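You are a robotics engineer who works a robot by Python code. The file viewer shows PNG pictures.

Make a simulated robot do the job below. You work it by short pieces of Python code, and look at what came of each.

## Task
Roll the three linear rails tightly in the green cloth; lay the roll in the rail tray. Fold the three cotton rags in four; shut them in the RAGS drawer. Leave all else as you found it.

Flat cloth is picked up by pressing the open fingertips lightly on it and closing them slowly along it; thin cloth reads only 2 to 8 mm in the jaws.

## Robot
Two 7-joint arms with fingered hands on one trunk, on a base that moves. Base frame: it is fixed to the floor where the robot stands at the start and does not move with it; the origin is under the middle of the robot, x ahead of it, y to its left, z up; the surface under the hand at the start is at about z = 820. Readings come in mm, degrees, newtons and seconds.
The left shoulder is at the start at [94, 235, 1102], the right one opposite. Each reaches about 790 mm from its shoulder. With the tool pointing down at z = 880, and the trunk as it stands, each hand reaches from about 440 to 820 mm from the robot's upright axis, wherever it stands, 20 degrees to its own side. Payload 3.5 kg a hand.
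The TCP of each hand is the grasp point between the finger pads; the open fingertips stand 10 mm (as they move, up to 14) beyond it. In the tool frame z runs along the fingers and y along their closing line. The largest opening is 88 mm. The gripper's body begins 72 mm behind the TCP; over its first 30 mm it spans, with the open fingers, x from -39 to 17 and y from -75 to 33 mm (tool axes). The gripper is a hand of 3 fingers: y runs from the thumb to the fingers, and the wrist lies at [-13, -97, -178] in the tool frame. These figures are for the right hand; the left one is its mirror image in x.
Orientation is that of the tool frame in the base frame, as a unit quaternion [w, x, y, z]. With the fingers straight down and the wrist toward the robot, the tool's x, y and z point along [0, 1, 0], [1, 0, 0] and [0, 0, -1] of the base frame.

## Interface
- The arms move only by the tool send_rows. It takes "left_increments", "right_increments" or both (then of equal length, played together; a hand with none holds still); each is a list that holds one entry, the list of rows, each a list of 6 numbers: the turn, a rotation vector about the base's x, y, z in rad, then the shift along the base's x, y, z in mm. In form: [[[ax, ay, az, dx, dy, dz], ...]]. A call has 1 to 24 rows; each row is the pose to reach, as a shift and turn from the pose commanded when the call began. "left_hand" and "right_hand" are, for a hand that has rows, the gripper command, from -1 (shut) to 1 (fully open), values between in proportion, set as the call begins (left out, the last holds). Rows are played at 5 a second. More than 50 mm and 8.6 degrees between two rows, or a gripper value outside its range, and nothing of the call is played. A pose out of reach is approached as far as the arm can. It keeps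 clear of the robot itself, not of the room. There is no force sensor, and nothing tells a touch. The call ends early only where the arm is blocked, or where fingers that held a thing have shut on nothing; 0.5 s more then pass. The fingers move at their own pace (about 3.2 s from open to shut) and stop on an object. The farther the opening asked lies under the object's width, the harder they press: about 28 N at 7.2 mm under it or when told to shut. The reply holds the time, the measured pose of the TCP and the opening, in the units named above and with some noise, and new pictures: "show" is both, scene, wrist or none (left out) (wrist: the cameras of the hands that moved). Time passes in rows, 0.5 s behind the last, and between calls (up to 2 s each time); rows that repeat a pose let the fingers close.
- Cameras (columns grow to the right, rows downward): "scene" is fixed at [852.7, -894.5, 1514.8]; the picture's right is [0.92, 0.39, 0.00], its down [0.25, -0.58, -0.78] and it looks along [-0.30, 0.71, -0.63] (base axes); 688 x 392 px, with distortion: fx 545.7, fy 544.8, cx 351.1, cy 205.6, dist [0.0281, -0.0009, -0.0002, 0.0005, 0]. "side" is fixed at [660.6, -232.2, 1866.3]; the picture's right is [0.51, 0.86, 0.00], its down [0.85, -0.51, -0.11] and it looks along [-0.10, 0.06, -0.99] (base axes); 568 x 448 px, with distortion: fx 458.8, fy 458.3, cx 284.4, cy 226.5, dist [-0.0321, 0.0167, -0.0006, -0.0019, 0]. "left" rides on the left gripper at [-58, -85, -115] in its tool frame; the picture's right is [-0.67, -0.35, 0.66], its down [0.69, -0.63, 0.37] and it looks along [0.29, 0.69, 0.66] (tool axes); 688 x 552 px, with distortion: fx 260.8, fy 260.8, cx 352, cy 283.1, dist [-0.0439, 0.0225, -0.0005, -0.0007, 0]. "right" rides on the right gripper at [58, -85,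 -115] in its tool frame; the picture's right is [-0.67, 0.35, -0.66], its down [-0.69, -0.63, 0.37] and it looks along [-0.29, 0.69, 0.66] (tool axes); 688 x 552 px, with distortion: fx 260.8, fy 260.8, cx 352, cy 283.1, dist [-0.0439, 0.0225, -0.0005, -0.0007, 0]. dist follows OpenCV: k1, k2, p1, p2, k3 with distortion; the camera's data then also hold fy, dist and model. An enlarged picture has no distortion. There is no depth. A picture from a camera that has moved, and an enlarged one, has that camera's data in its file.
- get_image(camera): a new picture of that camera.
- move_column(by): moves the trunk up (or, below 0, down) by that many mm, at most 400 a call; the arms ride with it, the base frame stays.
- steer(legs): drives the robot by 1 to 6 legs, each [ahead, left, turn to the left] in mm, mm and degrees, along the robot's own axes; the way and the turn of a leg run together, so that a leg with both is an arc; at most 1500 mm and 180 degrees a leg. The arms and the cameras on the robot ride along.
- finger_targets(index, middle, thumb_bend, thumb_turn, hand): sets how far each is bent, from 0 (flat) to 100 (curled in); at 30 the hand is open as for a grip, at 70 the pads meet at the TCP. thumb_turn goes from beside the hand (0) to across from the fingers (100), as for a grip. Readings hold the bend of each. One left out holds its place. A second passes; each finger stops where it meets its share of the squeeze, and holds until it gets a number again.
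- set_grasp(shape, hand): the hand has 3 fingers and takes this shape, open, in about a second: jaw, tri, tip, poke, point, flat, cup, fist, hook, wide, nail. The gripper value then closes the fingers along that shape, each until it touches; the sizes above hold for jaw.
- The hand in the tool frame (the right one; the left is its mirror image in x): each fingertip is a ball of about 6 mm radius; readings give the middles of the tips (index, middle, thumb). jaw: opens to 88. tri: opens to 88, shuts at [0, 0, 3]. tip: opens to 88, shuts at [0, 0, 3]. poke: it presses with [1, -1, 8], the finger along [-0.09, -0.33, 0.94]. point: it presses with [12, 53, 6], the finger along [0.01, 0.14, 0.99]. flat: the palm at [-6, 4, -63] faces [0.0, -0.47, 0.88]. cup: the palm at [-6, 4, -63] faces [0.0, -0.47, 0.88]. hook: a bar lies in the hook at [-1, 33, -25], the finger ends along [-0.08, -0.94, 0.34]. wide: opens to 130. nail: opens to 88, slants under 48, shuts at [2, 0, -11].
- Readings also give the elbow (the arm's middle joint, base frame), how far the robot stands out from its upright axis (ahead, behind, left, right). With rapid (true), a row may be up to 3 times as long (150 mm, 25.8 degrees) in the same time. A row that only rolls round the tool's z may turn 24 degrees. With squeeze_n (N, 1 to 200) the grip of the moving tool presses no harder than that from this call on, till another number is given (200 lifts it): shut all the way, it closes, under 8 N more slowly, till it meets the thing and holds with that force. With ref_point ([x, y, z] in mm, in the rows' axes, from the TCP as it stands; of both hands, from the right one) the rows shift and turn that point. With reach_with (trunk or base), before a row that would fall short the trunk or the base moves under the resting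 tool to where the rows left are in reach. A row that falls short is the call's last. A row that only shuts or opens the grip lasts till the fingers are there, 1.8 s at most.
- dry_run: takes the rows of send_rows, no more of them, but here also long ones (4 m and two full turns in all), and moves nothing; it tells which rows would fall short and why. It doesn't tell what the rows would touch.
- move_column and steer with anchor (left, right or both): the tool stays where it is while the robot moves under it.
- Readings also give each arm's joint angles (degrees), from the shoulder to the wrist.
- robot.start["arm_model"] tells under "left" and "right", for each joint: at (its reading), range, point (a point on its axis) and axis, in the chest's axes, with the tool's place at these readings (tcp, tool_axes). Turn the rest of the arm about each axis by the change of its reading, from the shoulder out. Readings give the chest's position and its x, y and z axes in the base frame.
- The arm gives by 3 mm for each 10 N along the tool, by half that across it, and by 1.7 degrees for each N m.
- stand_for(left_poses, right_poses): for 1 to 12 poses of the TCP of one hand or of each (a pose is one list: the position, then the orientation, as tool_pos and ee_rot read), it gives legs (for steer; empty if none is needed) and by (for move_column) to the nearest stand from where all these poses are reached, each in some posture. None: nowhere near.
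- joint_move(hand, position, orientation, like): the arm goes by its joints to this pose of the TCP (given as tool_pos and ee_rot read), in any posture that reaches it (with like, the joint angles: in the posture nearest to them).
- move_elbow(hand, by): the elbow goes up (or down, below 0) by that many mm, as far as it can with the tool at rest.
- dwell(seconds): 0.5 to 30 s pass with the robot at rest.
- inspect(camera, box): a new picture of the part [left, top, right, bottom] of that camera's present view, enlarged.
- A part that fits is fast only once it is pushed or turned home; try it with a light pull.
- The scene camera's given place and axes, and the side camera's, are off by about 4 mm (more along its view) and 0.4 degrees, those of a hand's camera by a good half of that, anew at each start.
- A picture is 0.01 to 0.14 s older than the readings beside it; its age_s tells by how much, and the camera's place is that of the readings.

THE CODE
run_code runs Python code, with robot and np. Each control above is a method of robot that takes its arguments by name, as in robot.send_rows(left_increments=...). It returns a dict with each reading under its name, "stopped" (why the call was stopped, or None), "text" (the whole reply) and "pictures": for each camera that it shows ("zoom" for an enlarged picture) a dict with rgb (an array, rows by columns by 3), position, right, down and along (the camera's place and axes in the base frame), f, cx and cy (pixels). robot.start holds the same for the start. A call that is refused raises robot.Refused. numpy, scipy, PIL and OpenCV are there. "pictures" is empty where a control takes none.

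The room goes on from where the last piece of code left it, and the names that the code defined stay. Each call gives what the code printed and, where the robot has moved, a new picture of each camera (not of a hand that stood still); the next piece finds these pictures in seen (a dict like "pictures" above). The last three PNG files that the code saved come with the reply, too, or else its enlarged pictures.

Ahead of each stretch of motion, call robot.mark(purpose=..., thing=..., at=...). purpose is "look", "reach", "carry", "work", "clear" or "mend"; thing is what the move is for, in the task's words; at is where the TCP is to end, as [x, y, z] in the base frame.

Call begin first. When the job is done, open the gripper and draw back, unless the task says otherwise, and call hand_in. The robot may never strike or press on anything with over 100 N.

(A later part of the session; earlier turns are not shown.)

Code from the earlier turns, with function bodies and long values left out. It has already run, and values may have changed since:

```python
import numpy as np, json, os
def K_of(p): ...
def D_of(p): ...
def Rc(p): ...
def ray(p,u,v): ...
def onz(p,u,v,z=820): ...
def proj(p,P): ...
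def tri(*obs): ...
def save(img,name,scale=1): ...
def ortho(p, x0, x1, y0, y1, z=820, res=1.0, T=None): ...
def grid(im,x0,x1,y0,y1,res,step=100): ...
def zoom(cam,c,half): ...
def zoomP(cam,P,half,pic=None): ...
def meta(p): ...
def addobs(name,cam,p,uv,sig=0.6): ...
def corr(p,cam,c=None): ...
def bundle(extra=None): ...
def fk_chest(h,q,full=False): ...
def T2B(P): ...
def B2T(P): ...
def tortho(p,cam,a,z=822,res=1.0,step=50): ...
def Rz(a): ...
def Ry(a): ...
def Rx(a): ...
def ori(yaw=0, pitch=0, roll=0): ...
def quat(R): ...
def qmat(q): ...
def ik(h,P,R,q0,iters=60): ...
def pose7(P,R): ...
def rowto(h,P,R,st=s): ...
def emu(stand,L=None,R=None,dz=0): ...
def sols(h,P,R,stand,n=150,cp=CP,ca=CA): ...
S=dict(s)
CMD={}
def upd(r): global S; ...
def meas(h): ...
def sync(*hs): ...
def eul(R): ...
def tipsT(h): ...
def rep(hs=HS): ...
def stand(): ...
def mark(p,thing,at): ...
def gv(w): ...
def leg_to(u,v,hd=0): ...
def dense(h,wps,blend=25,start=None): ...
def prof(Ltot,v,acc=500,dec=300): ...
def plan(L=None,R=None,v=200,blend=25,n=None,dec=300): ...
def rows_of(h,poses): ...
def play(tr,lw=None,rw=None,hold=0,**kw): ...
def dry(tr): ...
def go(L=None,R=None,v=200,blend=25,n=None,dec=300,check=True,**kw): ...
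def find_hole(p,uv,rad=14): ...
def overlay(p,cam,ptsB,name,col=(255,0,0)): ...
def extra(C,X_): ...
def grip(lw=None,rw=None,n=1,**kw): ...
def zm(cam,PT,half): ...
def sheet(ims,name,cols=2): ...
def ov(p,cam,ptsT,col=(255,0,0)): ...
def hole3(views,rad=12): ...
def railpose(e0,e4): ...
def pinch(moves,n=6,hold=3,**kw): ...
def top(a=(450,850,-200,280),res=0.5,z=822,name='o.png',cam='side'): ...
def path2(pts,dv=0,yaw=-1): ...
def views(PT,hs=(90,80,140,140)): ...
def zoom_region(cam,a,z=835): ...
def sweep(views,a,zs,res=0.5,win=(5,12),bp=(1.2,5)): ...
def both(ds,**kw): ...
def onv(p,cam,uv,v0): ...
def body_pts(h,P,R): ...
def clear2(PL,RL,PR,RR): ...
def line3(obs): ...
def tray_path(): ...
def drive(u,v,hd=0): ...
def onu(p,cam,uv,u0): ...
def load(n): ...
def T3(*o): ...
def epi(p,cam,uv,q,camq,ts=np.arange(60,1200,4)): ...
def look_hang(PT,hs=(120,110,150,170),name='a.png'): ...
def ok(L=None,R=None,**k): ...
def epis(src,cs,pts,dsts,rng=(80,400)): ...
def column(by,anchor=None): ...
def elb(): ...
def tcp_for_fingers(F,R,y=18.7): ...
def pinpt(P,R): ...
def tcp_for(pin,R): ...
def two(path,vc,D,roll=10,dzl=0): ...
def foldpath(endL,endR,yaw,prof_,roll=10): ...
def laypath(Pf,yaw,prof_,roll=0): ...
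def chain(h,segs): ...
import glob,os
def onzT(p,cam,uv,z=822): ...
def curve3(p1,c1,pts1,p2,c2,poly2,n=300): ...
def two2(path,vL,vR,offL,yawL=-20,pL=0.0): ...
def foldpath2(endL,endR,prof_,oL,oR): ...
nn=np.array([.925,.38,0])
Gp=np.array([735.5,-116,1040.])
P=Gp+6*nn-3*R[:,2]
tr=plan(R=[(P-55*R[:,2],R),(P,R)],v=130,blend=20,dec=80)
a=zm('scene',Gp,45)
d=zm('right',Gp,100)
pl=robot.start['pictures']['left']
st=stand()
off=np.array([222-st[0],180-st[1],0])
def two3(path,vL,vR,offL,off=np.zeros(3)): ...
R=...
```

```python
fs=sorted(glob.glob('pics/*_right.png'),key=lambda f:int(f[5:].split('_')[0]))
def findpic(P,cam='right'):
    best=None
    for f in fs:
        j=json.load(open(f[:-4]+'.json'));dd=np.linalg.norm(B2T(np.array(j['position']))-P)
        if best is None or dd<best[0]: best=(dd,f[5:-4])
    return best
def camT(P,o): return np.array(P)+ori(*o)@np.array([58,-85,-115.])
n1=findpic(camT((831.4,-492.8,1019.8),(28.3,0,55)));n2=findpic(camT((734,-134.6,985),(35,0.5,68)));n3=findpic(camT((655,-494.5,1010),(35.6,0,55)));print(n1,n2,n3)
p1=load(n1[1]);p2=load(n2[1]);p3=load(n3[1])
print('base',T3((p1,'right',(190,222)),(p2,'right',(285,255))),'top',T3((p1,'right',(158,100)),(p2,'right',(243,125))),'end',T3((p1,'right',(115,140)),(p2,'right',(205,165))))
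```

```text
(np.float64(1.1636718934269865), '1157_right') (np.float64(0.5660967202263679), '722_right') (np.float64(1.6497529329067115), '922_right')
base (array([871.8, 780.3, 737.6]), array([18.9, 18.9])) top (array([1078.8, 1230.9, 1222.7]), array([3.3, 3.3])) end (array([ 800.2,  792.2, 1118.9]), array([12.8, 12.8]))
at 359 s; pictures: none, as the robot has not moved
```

```python
mark('carry','blue cotton rag (to the free table)',(718,244,1040))
drive(222,180,0);elb();print(S['left_fingertips'],S['right_fingertips'])
RL=ori(-85,-25,20);RR=ori(0,0,10)
tr=plan(L=[(tcp_for((775,213,1160),RL),RL)],R=[(np.array([745,90,1110.]),ori(12,0,50)),(tcp_for((775,-43,1172),RR),RR)],n=16)
print([round(np.linalg.norm(pinpt(*l)-pinpt(*r))) for l,r in zip(tr['left'],tr['right'])])
print([round(clear2(*l,*r)) for l,r in zip(tr['left'],tr['right'])])
if dry(tr):
    mark('work','blue cotton rag (spread by two corners)',tr['right'][-1][0])
    play(tr);elb();print(S['left_fingertips'],S['right_fingertips'])
    a,c,b,d=look_hang(np.array([775,90,1020.]),(170,130,230,230))
```

```text
stand [218.95  190.524   0.044]
L t=362.2 [ 679.6  223.2 1304.7] ypr [-110.1  -20.3    0.1] dev [ 0.   0.8 -0.3] w 0.0 bend [71.0, 72.0, 71.0, 100.0] q [  93   37  -30   69  163 -116   -4]
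R t=362.2 [ 717.6  255.8 1040.9] ypr [22.2 -0.2 82. ] dev [0.9 0.1 0.3] w 0.0 bend [71.0, 71.0, 70.0, 100.0] q [ 40  20 -27  90 105 -51  46]
elbows [[569.0, 500.0, 1256.0], [466.0, -109.0, 980.0]]
[[-5.8, 1.0, 3.2], [9.7, -0.4, 2.7], [2.2, -4.0, 0.6]] [[5.9, 1.2, 3.0], [-9.1, 0.5, 2.6], [0.2, -3.0, 2.0]]
[259, 245, 226, 207, 192, 183, 181, 181, 184, 192, 205, 220, 235, 246, 253, 256]
[196, 186, 175, 167, 165, 168, 165, 164, 166, 171, 181, 193, 205, 215, 221, 223]
dry(16 rows): every row is in reach
left joints allow a turn about the tool's z of: [220.0, -130.0]
right joints allow a turn about the tool's z of: [100.0, -100.0]
L t=366.7 [ 773.6  210.  1163.4] ypr [-85.3 -25.1  19.9] dev [-0.5 -0.9 -0.6] w 0.0 bend [71.0, 71.0, 74.0, 100.0] q [ 65  34 -23  94 103 -77 -12]
R t=366.7 [ 779.4  -44.2 1175.4] ypr [ 0.4  0.1 10. ] dev [ 0.9 -0.7  0.4] w 0.0 bend [70.0, 71.0, 70.0, 100.0] q [  75   67  -38   98  104 -100   79]
elbows [[544.0, 532.0, 1113.0], [487.0, -261.0, 1226.0]]
[[-5.8, 1.0, 3.2], [9.8, 0.2, 4.0], [1.9, -3.0, 1.0]] [[5.6, 1.9, 3.6], [-8.8, 0.7, 3.9], [-0.4, -0.2, 2.2]]
at 367 s; pictures: scene, right, left, side, a.png
```

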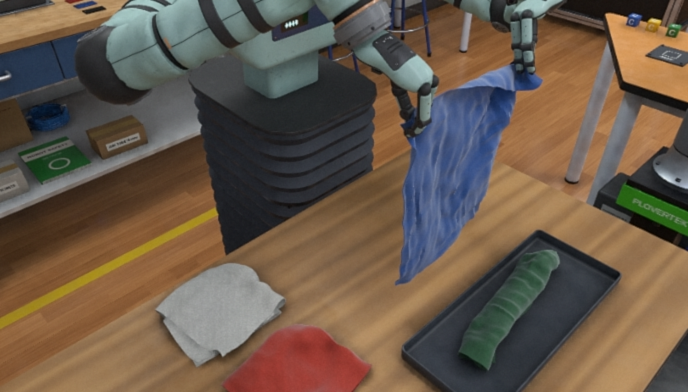

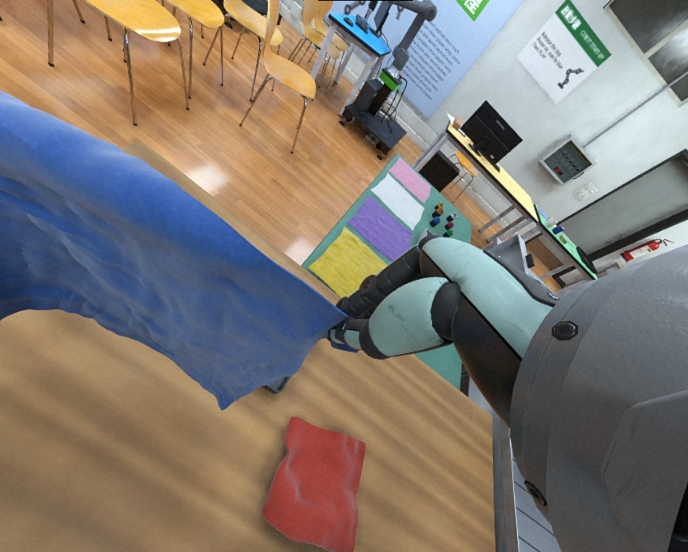

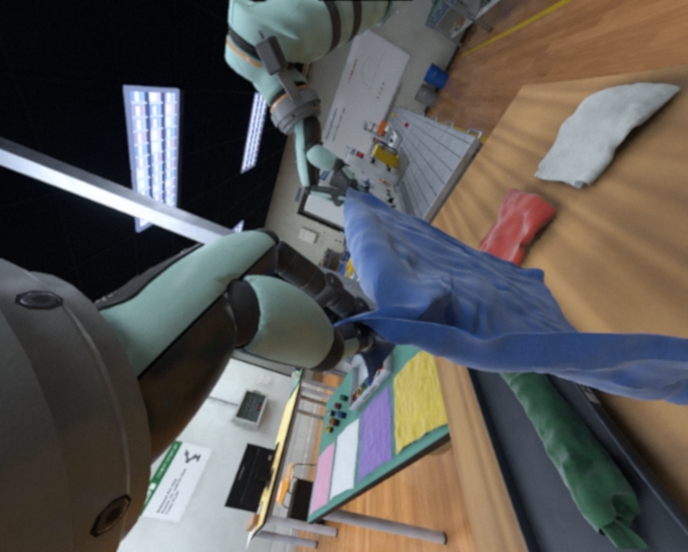

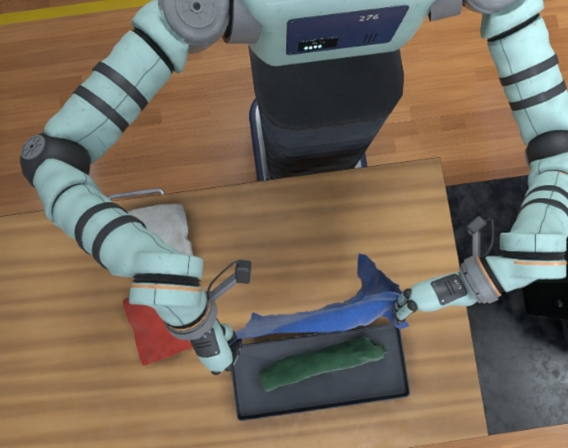

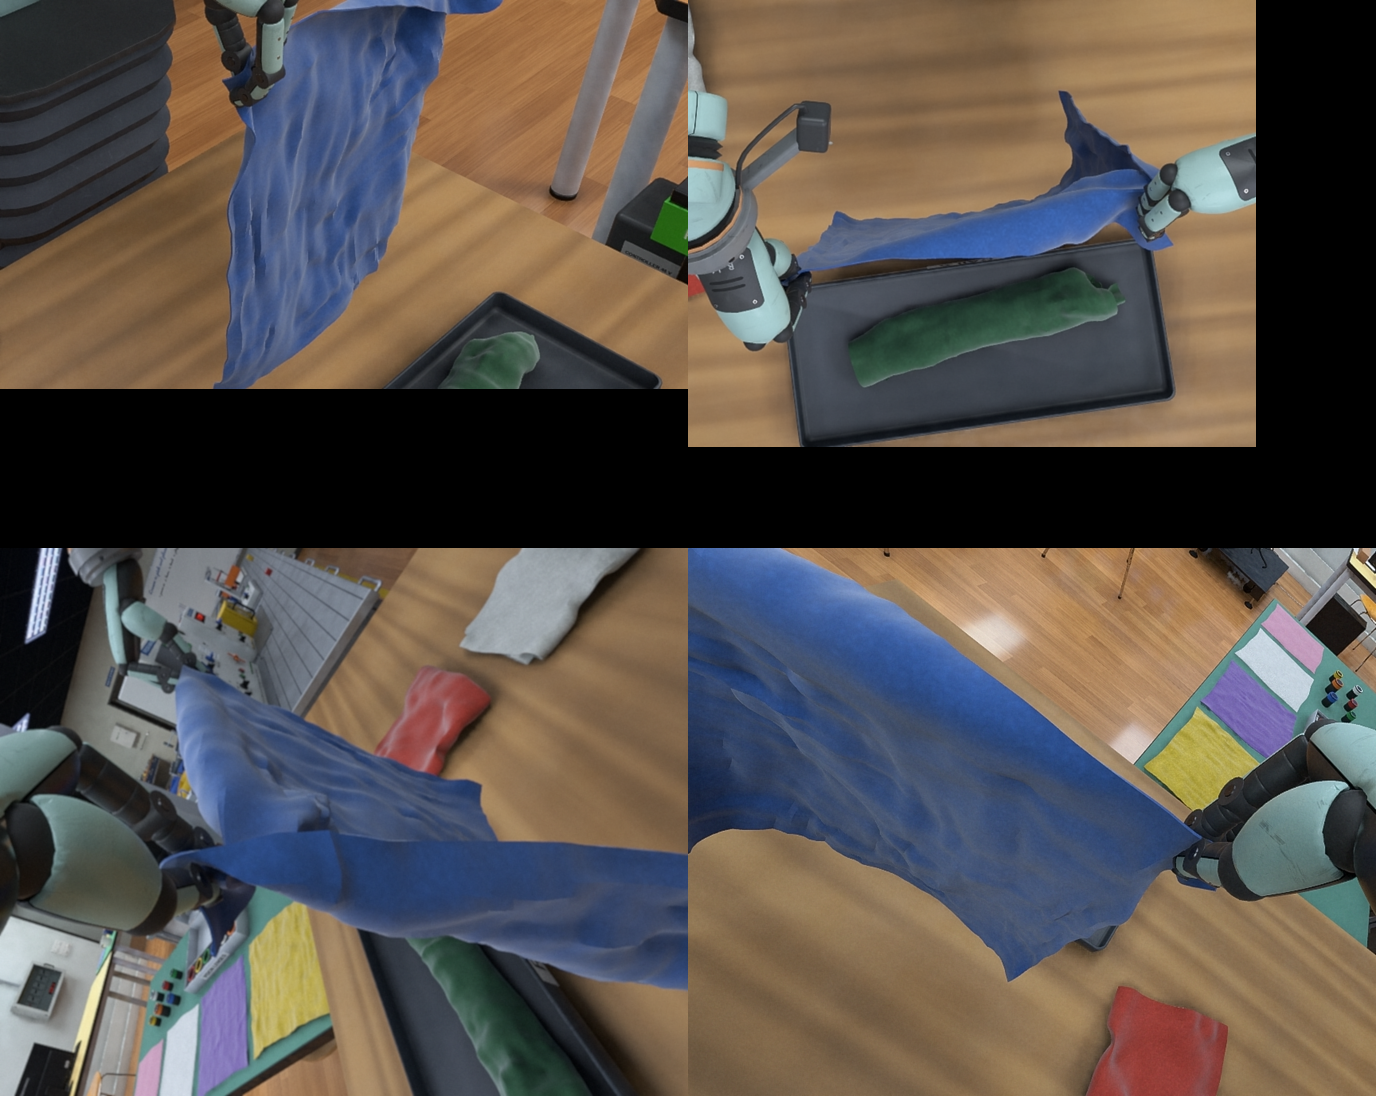

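```python
sync('left','right')
for o in [(-135,-30,35),(-135,-40,30),(-125,-35,30),(-120,-30,30)]:
    RL=ori(*o);print(o,np.round(RL.T,2).tolist(),ok(L=[(tcp_for((775,262,1140),RL),RL)]),ok(L=[(tcp_for((775,262,1140),RL),RL),(tcp_for((700,225,1060),RL),RL),(tcp_for((640,215,1010),RL),RL)]))
print(T3((c,'side',(373,92)),(a,'scene',(377,270))))
```

```text
(-135, -30, 35) [[0.78, -0.38, 0.5], [-0.61, -0.61, 0.5], [0.12, -0.7, -0.71]] True True
(-135, -40, 30) [[0.84, -0.39, 0.38], [-0.54, -0.54, 0.64], [-0.04, -0.75, -0.66]] True True
(-125, -35, 30) [[0.87, -0.26, 0.41], [-0.47, -0.67, 0.57], [0.12, -0.69, -0.71]] True True
(-120, -30, 30) [[0.88, -0.22, 0.43], [-0.43, -0.75, 0.5], [0.22, -0.62, -0.75]] True True
(array([697.3, 232. , 816.6]), array([30.9, 30.9]))
at 369 s; pictures: scene, side
```

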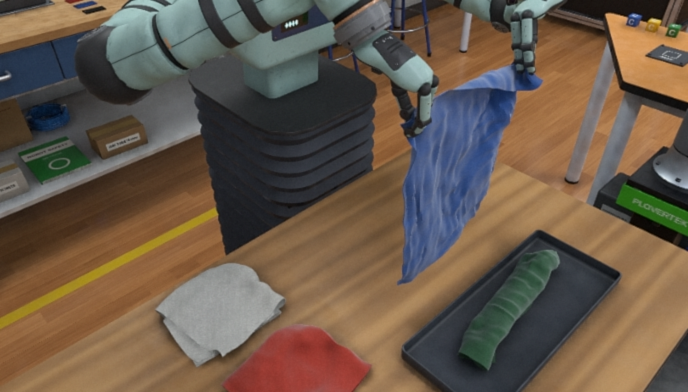

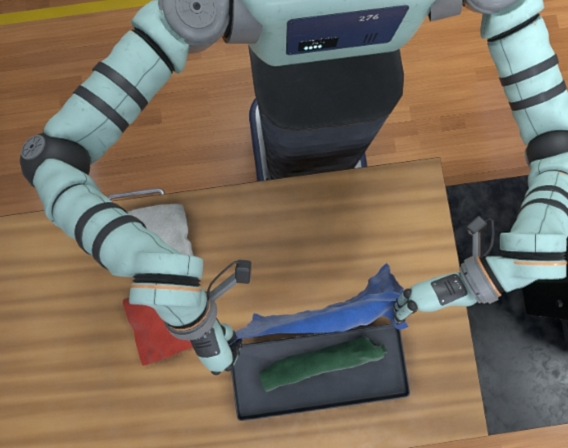

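```python
RL=ori(-132,-32,38);RR=ori(0,0,10)
mark('work','blue cotton rag (lay the lower half)',(780,5,1150))
go([(tcp_for((780,258,1140),RL),RL)],[(tcp_for((780,3,1152),RR),RR)],n=9);elb();print(S['left_fingertips'],S['right_fingertips'])
a,c,b,d=look_hang(np.array([775,140,1000.]),(170,130,230,230))
```

```text
dry(9 rows): every row is in reach
left joints allow a turn about the tool's z of: [40.0, -180.0]
right joints allow a turn about the tool's z of: [100.0, -110.0]
L t=370.9 [ 778.   257.4 1144.1] ypr [-132.2  -32.1   38.3] dev [ 0.5 -0.6  0.2] w 0.0 bend [71.0, 71.0, 74.0, 100.0] q [  66   29  -13   63  151 -110  -59]
R t=370.9 [ 783.3    2.9 1154.4] ypr [-0.   0.2 10.1] dev [-0.2  0.4 -0.6] w 0.0 bend [70.0, 71.0, 70.0, 100.0] q [  77   61  -42  100  100 -100   86]
elbows [[550.0, 509.0, 1109.0], [508.0, -239.0, 1218.0]]
[[-5.8, 1.0, 3.2], [9.9, 1.5, 4.0], [3.0, -2.4, 1.0]] [[5.6, 1.9, 3.6], [-8.8, 0.7, 3.9], [-0.4, -0.2, 2.2]]
at 371 s; pictures: scene, right, left, side, a.png
```

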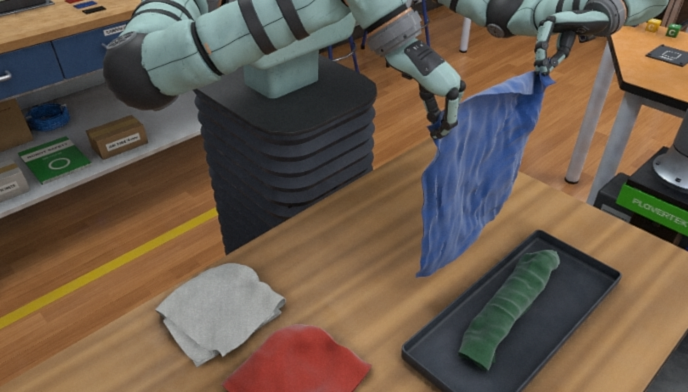

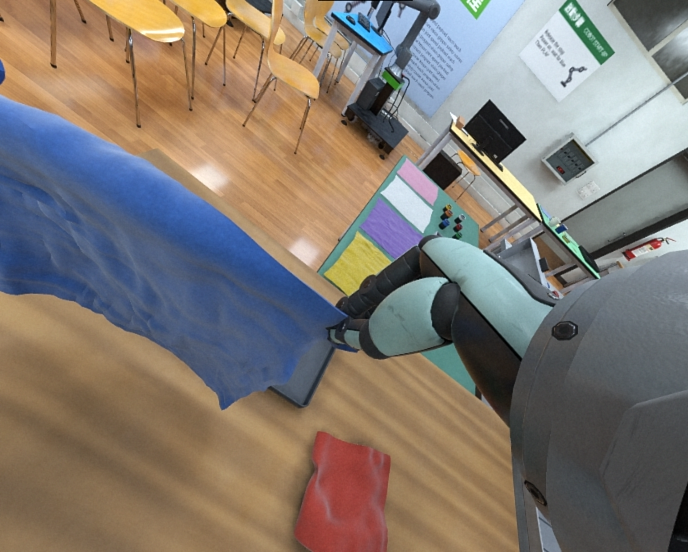

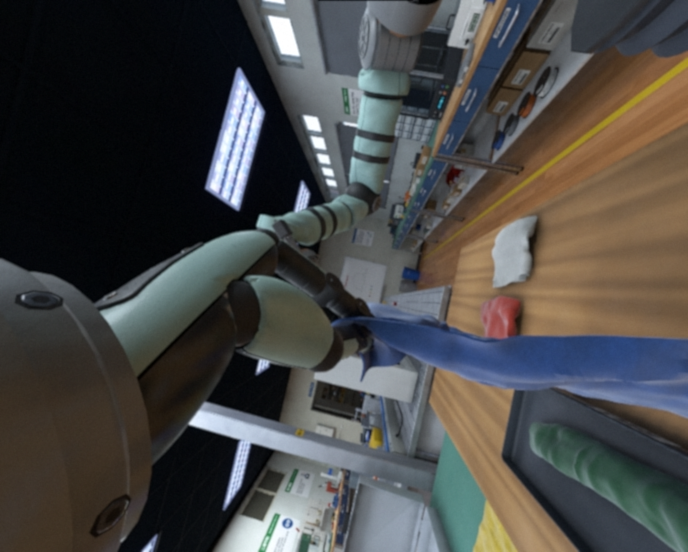

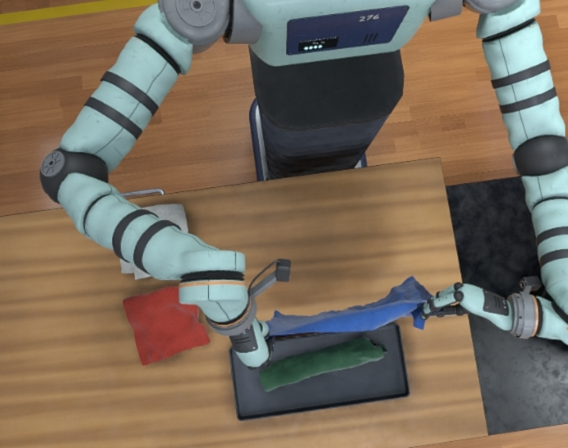

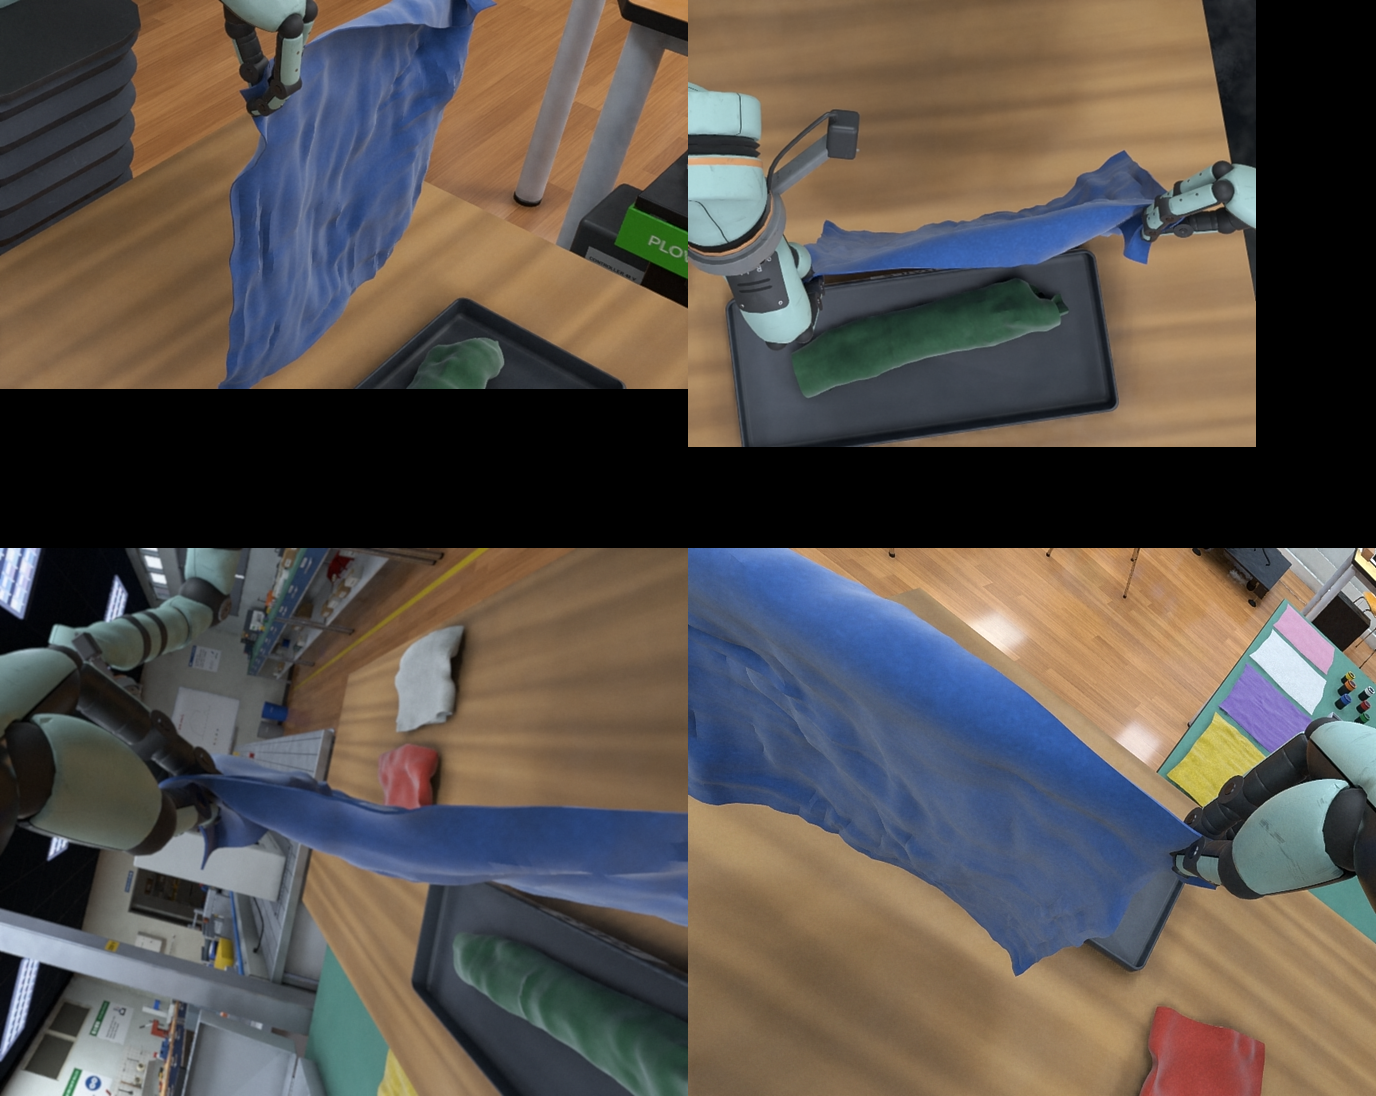

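```python
print('BR',T3((c,'side',(139,222)),(d,'right',(330,425))),'BL',T3((c,'side',(435,152)),(a,'scene',(378,277))))
L=[];R=[]
for (u,v,z,p,oL) in [(737,-12,1108,2,(-132,-32,38)),(674,-28,1054,6,(-128,-30,35)),(612,-37,992,12,(-115,-27,28)),(558,-40,945,16,(-100,-25,20))]:
    RL=ori(*oL);RR=ori(0,p,10)
    L.append((tcp_for((u+10,v+254,z-18),RL),RL));R.append((tcp_for((u,v,z),RR),RR))
tr=plan(L,R,v=110,dec=150)
print([round(np.linalg.norm(pinpt(*l)-pinpt(*r))) for l,r in zip(tr['left'],tr['right'])])
if dry(tr):
    play(tr);elb();print(S['left_fingertips'],S['right_fingertips'])
    t=top((520,860,-110,300),res=0.5,name=None);a=zm('scene',np.array([680,100,860.]),120)
    sheet([t,a],'a.png')
```

```text
BR (array([766.5,  12.4, 861.3]), array([0.5, 0.5])) BL (array([731.3, 336.4, 770. ]), array([12.9, 12.9]))
[255, 255, 255, 255, 255, 254, 255, 255, 255, 255, 255, 255, 255, 255, 255, 255, 255]
dry(17 rows): every row is in reach
left joints allow a turn about the tool's z of: [300.0, -60.0]
right joints allow a turn about the tool's z of: [50.0, -120.0]
L t=375.5 [566.4 212.3 931.5] ypr [-99.9 -24.9  20.2] dev [-0.3  0.   0.5] w 0.0 bend [71.0, 71.0, 74.0, 100.0] q [ 14  23 -22 125  92 -81 -35]
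R t=375.5 [561.7 -40.8 947. ] ypr [-0.2 16.1 10.2] dev [-0.5 -0.2  0.1] w 0.0 bend [70.0, 71.0, 70.0, 100.0] q [ 36  82 -42 140  84 -82  97]
elbows [[337.0, 537.0, 925.0], [370.0, -330.0, 1170.0]]
[[-5.8, 1.0, 3.2], [9.9, 1.5, 4.0], [3.0, -2.4, 1.0]] [[5.7, 3.0, 4.0], [-8.8, 0.7, 3.9], [-0.4, -0.2, 2.2]]
at 376 s; pictures: scene, right, left, side, a.png
```

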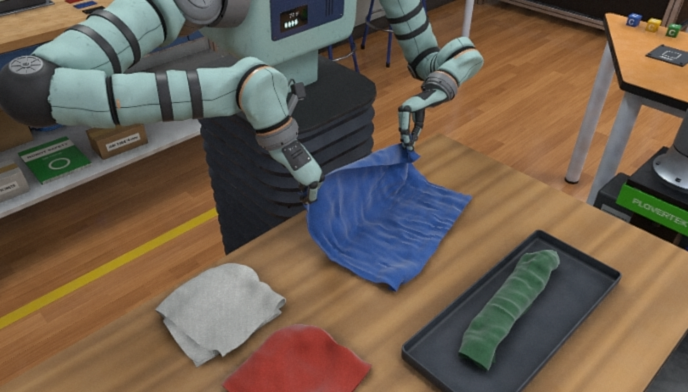

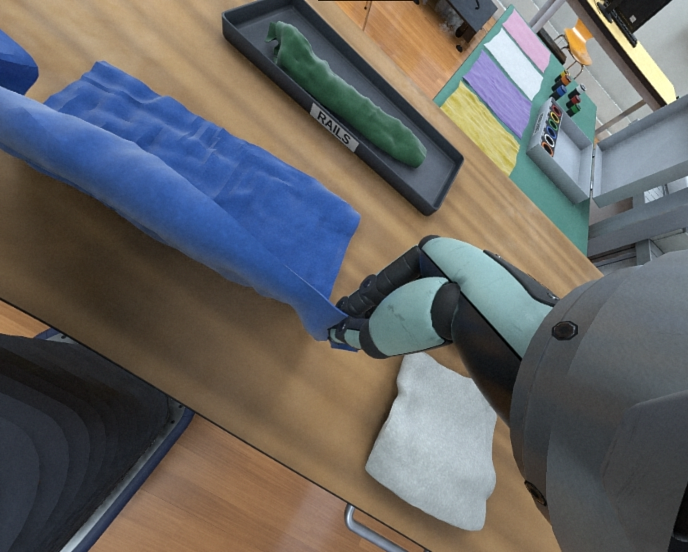

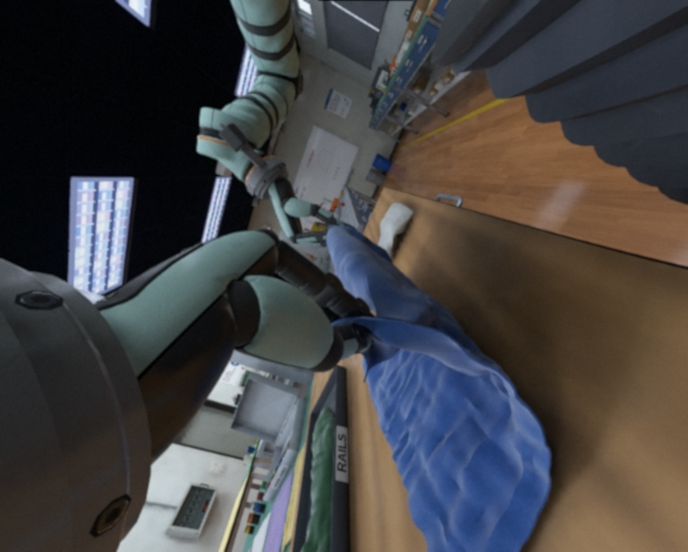

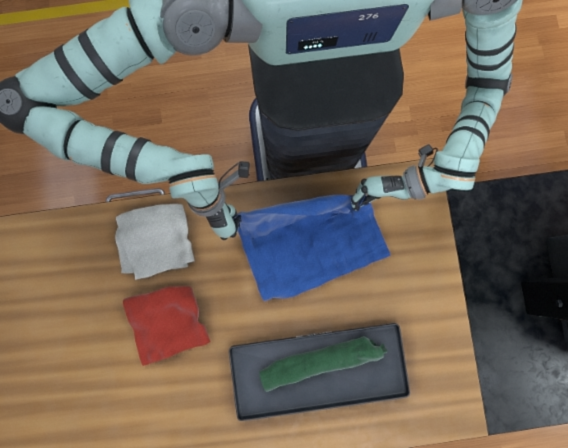

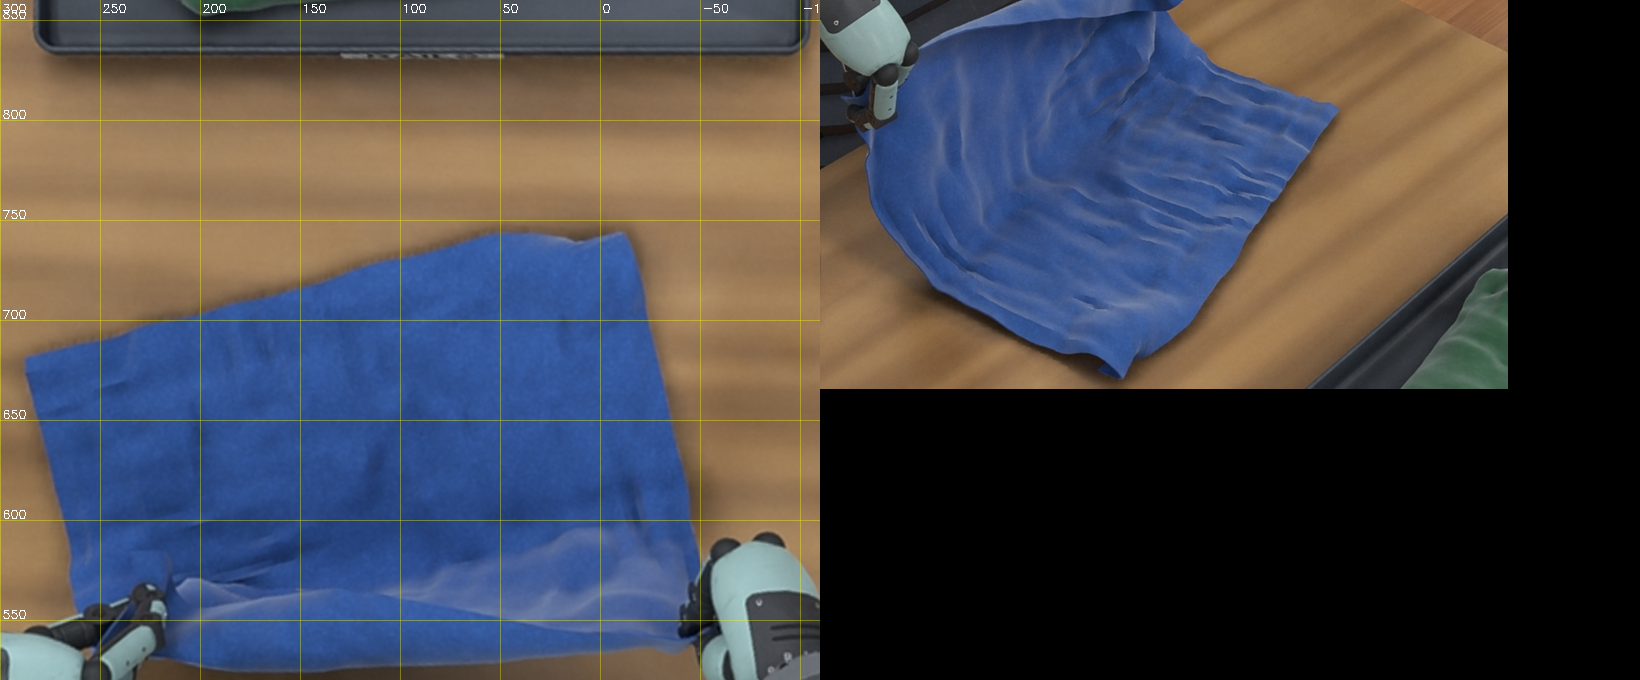

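```python
PL=meas('left')[0]
a=zm('scene',PL+[0,-50,-10],60);c=zm('side',PL+[0,-30,0],45);d=zm('right',PL+[0,-30,-10],70);b=zm('left',PL,120)
sheet([a,c,d,b],'a.png')
```

```text
at 376 s; pictures: a.png
```

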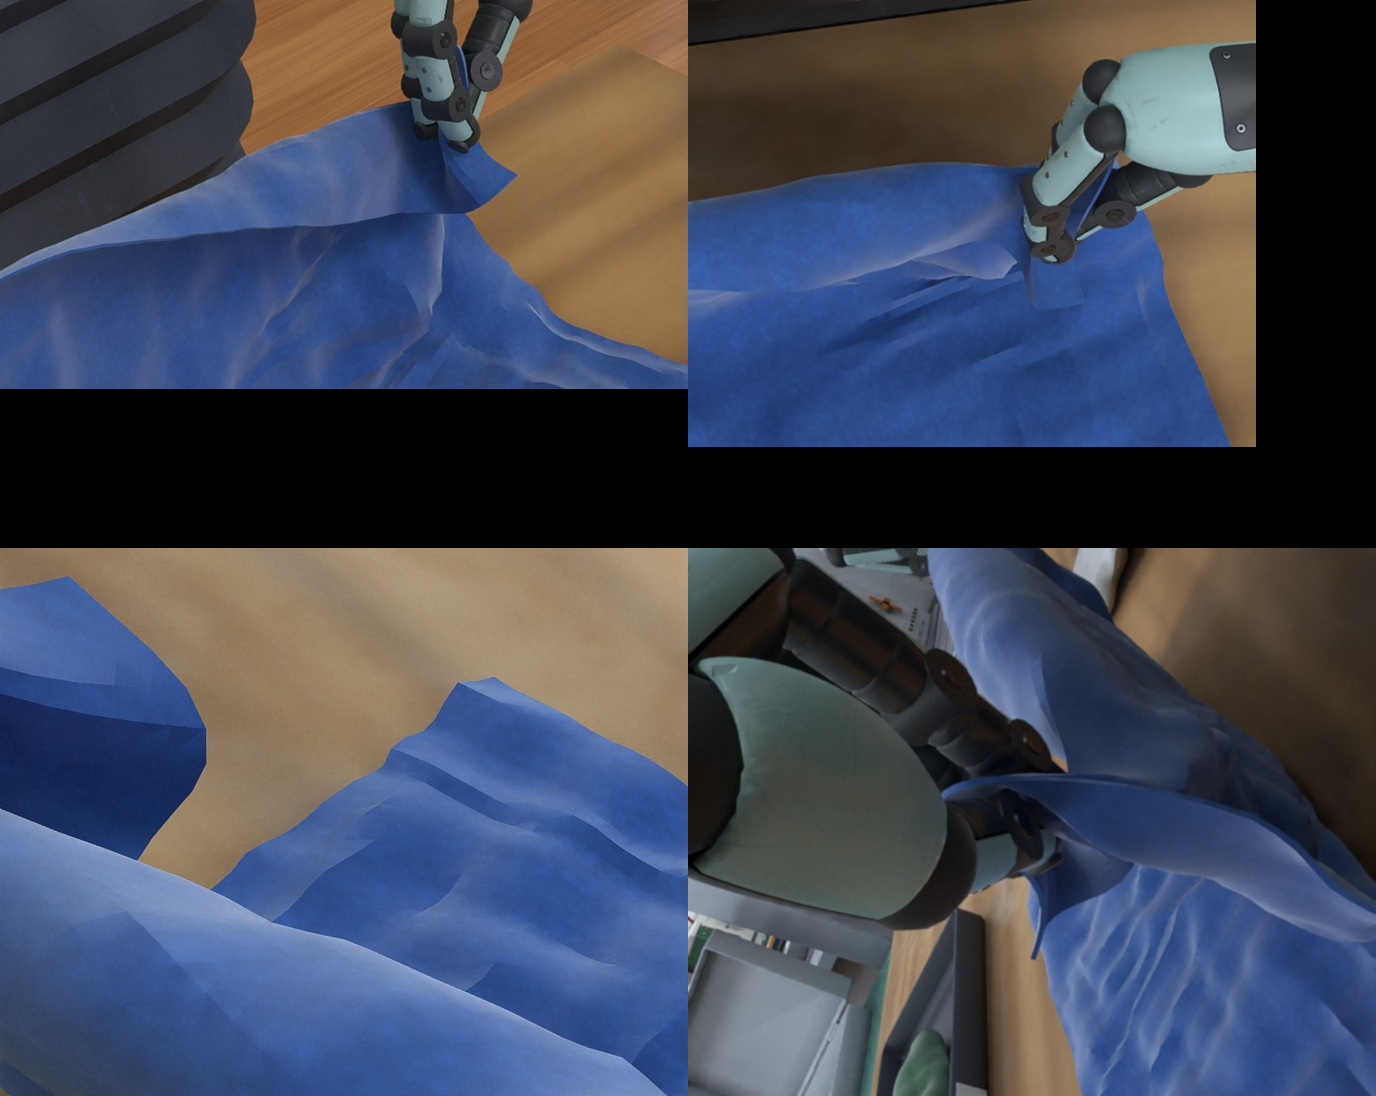

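```python
print(T3((a,'scene',(516,175)),(c,'side',(395,305)),(b,'left',(346,410))),T3((a,'scene',(470,212)),(c,'side',(345,303))),pinpt(*meas('left')))
L=[];R=[]
for (l,oL,r,oR) in [((608,228,925),(-92,-22,18),(632,-22,942),(5,24,10)),((648,243,898),(-82,-20,16),(695,-5,903),(10,32,10)),((668,252,872),(-77,-18,15),(738,4,868),(13,36,10)),((653,249,850),(-77,-18,15),(737,5,850),(13,36,10))]:
    RL=ori(*oL);RR=ori(*oR);L.append((tcp_for(l,RL),RL));R.append((tcp_for(r,RR),RR))
tr=plan(L,R,v=100,dec=120,blend=12)
print([round(np.linalg.norm(pinpt(*l)-pinpt(*r))) for l,r in zip(tr['left'],tr['right'])])
if dry(tr):
    mark('work','blue cotton rag (first fold)',R[-1][0])
    play(tr);elb()
    t=top((500,820,-80,330),res=0.5,name=None);a=zm('scene',np.array([670,140,840.]),100)
    b=zm('left',CMD['left'][0],170);d=zm('right',CMD['right'][0],170)
    sheet([t,a,b,d],'a.png')
```

```text
(array([595.3, 216.7, 918.3]), array([0.5, 0.6, 0.4])) (array([590.8, 200.9, 908.7]), array([1.5, 1.5])) [567.719 214.053 927.472]
[254, 254, 254, 254, 255, 255, 255, 255, 257, 257, 258, 258, 258, 258]
dry(14 rows): every row is in reach
left joints allow a turn about the tool's z of: [310.0, -40.0]
right joints allow a turn about the tool's z of: [80.0, -50.0]
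L t=378.7 [652.8 246.1 853.8] ypr [-76.9 -18.2  15.2] dev [-0.  -0.3 -0. ] w 0.0 bend [71.0, 71.0, 74.0, 100.0] q [ 14  17 -19 110  72 -73 -32]
R t=378.7 [741.    6.2 850.1] ypr [12.9 36.5 10. ] dev [-0.5  0.6 -0.2] w 0.0 bend [70.0, 71.0, 70.0, 100.0] q [ 60  39 -54  67 103 -97  56]
elbows [[336.0, 508.0, 915.0], [524.0, -170.0, 1087.0]]
at 379 s; pictures: scene, right, left, side, a.png
```

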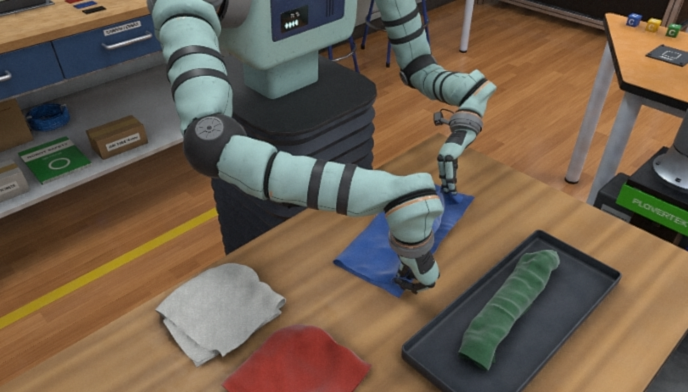

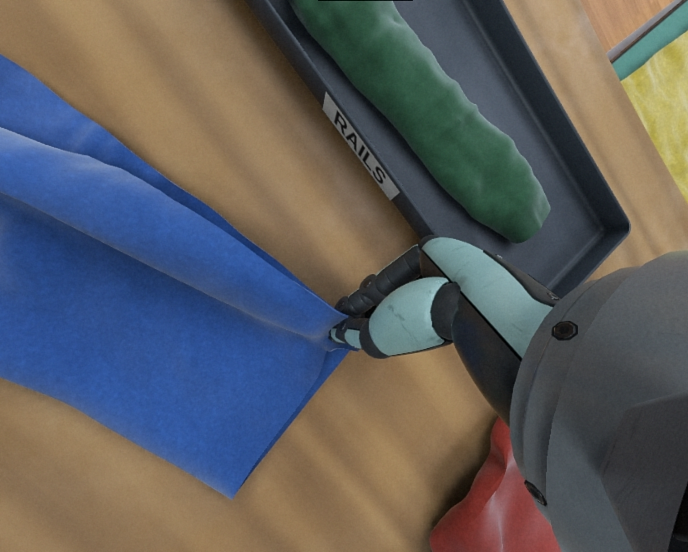

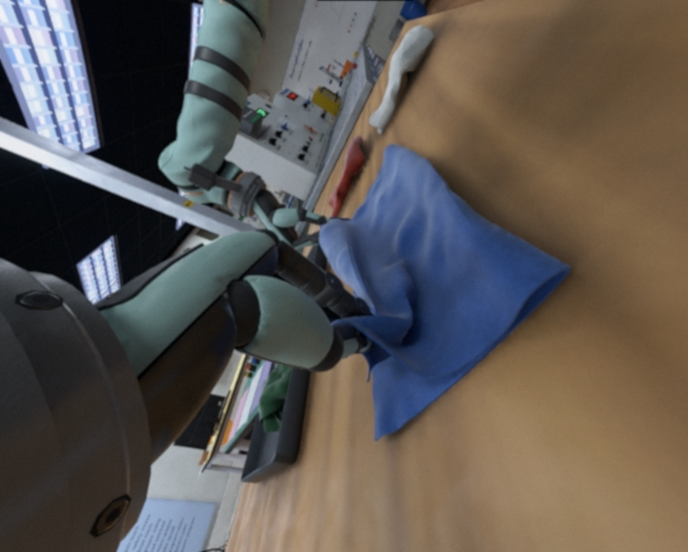

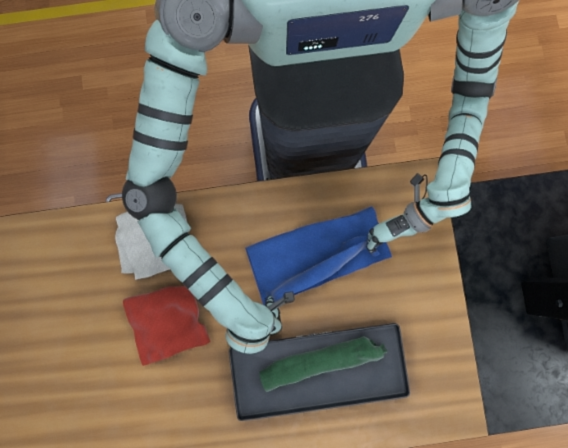

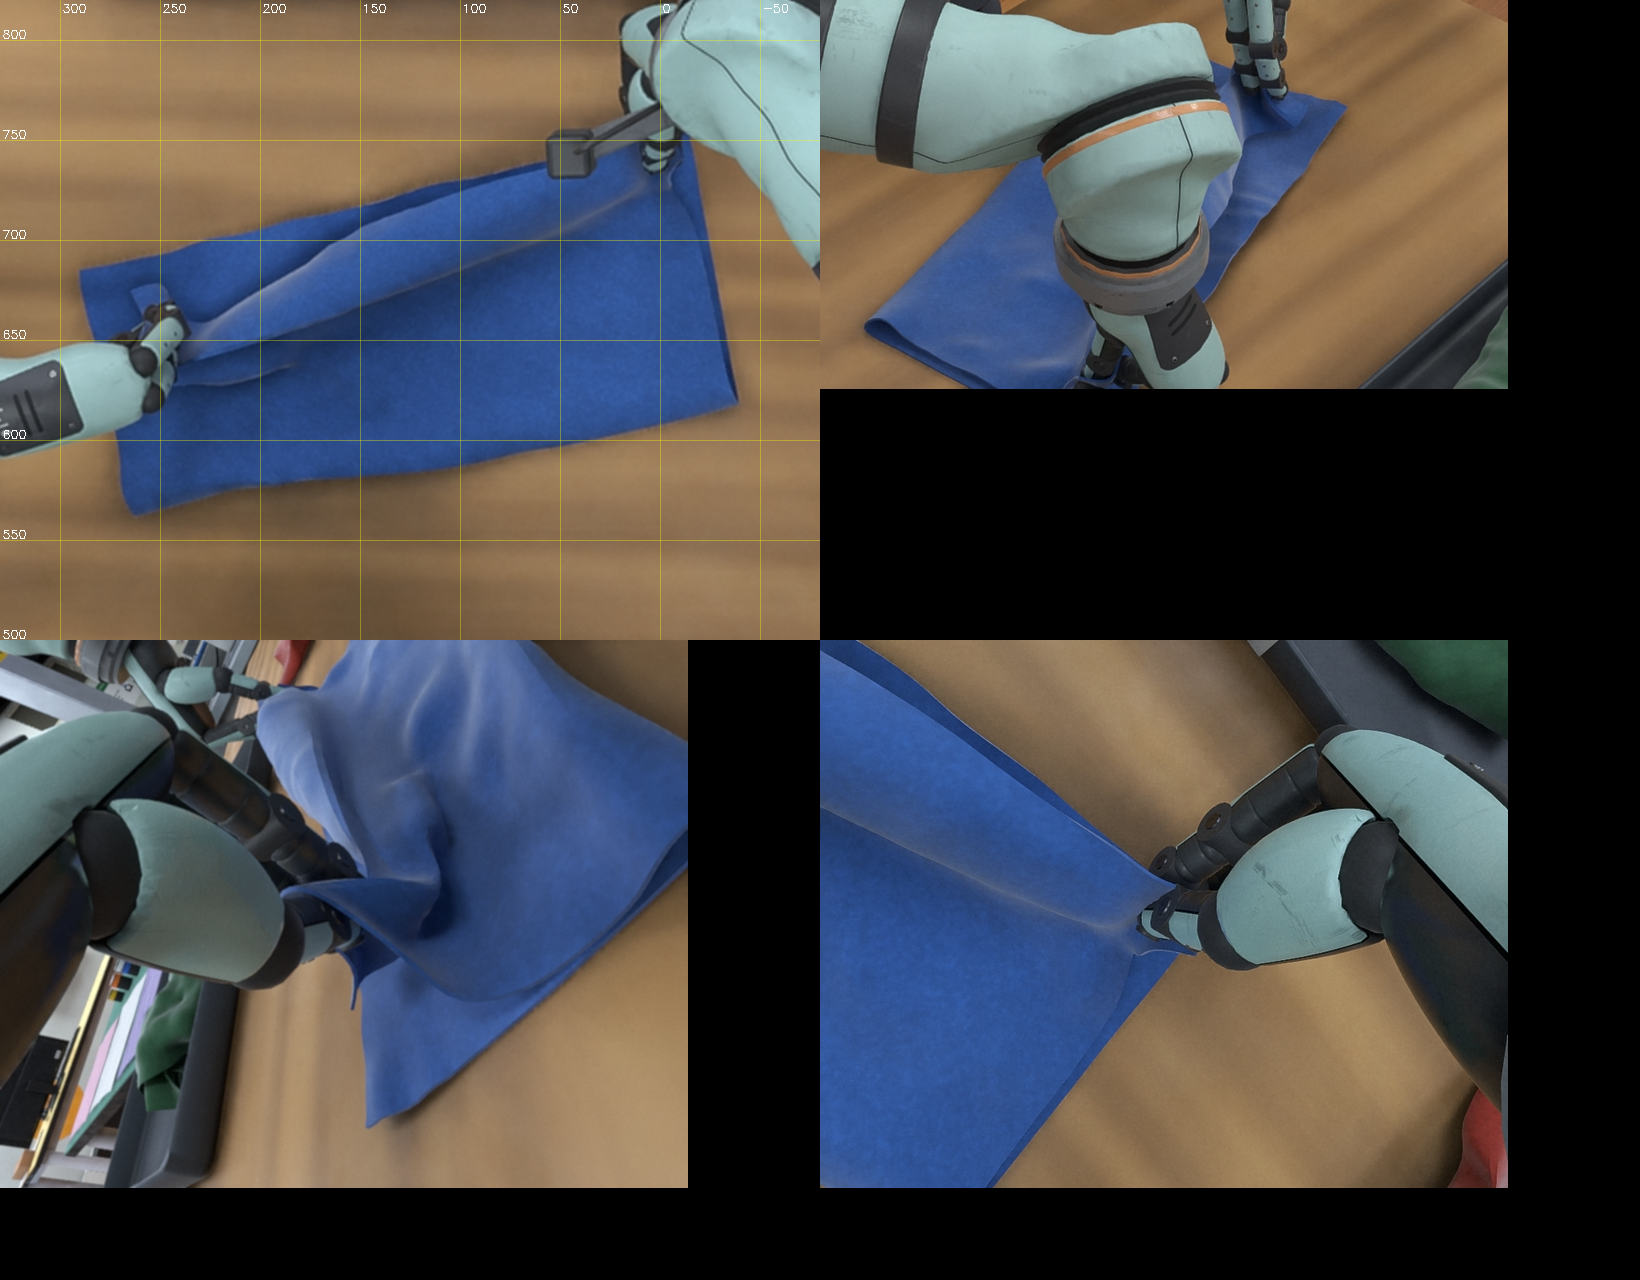

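```python
PL,RL=CMD['left'];PR,RR=CMD['right']
go([PL+[-6,1,-7]],[PR+[-1,-2,-9]],v=50)
mark('clear','blue cotton rag',PR+[40,-25,45])
grip(lw=30,rw=20,n=5);print(S['left_fingertips'],S['right_fingertips'])
PL=CMD['left'][0];PR=CMD['right'][0]
go([PL+[0,20,20],(PL+[5,65,85],ori(-60,-5,0))],[PR+[24,2,3],PR+[32,-22,50]],v=100,blend=10);elb()
t=top((500,820,-80,330),res=0.5,name=None);a=zm('scene',np.array([670,140,840.]),100)
b=zm('left',np.array([650,240,830.]),150);d=zm('right',np.array([735,10,830.]),150)
sheet([t,a,b,d],'a.png')
```

```text
dry(2 rows): every row is in reach
left joints allow a turn about the tool's z of: [310.0, -40.0]
right joints allow a turn about the tool's z of: [80.0, -50.0]
L t=379.3 [646.8 246.7 847.5] ypr [-76.8 -18.3  15.2] dev [-0.  -0.7  0.7] w 0.0 bend [71.0, 71.0, 74.0, 100.0] q [ 13  17 -20 110  72 -72 -33]
R t=379.3 [740.    4.3 841.5] ypr [12.9 36.5 10. ] dev [-0.6  0.8  0.2] w 0.0 bend [70.0, 71.0, 70.0, 100.0] q [ 59  39 -54  66 102 -96  55]
left joints allow a turn about the tool's z of: [310.0, -40.0]
right joints allow a turn about the tool's z of: [80.0, -50.0]
L t=381.1 [646.4 247.9 847. ] ypr [-76.9 -18.1  15.3] dev [-0.4  0.4  0.2] w 31.5 bend [56.0, 56.0, 55.0, 100.0] q [ 12  17 -20 110  72 -72 -33]
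R t=381.1 [740.4   3.7 841.5] ypr [13.  36.4  9.9] dev [-0.1  0.2  0.2] w 21.7 bend [61.0, 61.0, 60.0, 100.0] q [ 59  39 -54  66 102 -96  55]
[[-5.6, 21.1, 3.6], [8.7, 20.7, 3.5], [-0.3, -22.3, 1.8]] [[5.1, 15.8, 2.8], [-9.4, 16.2, 3.0], [-0.3, -17.4, 2.1]]
dry(10 rows): every row is in reach
left joints allow a turn about the tool's z of: [250.0, -100.0]
right joints allow a turn about the tool's z of: [70.0, -40.0]
L t=383.8 [652.2 312.6 932.1] ypr [-59.7  -5.1   0.2] dev [0.4 0.1 0.3] w 31.5 bend [56.0, 56.0, 55.0, 100.0] q [ 26  31 -17 118  86 -99  15]
R t=383.8 [772.1 -18.  891.3] ypr [13.  36.4  9.9] dev [-0.5  0.4 -0. ] w 21.7 bend [61.0, 61.0, 60.0, 100.0] q [  65   39  -52   59  108 -102   52]
elbows [[401.0, 568.0, 966.0], [537.0, -163.0, 1113.0]]
at 384 s; pictures: scene, right, left, side, a.png
```

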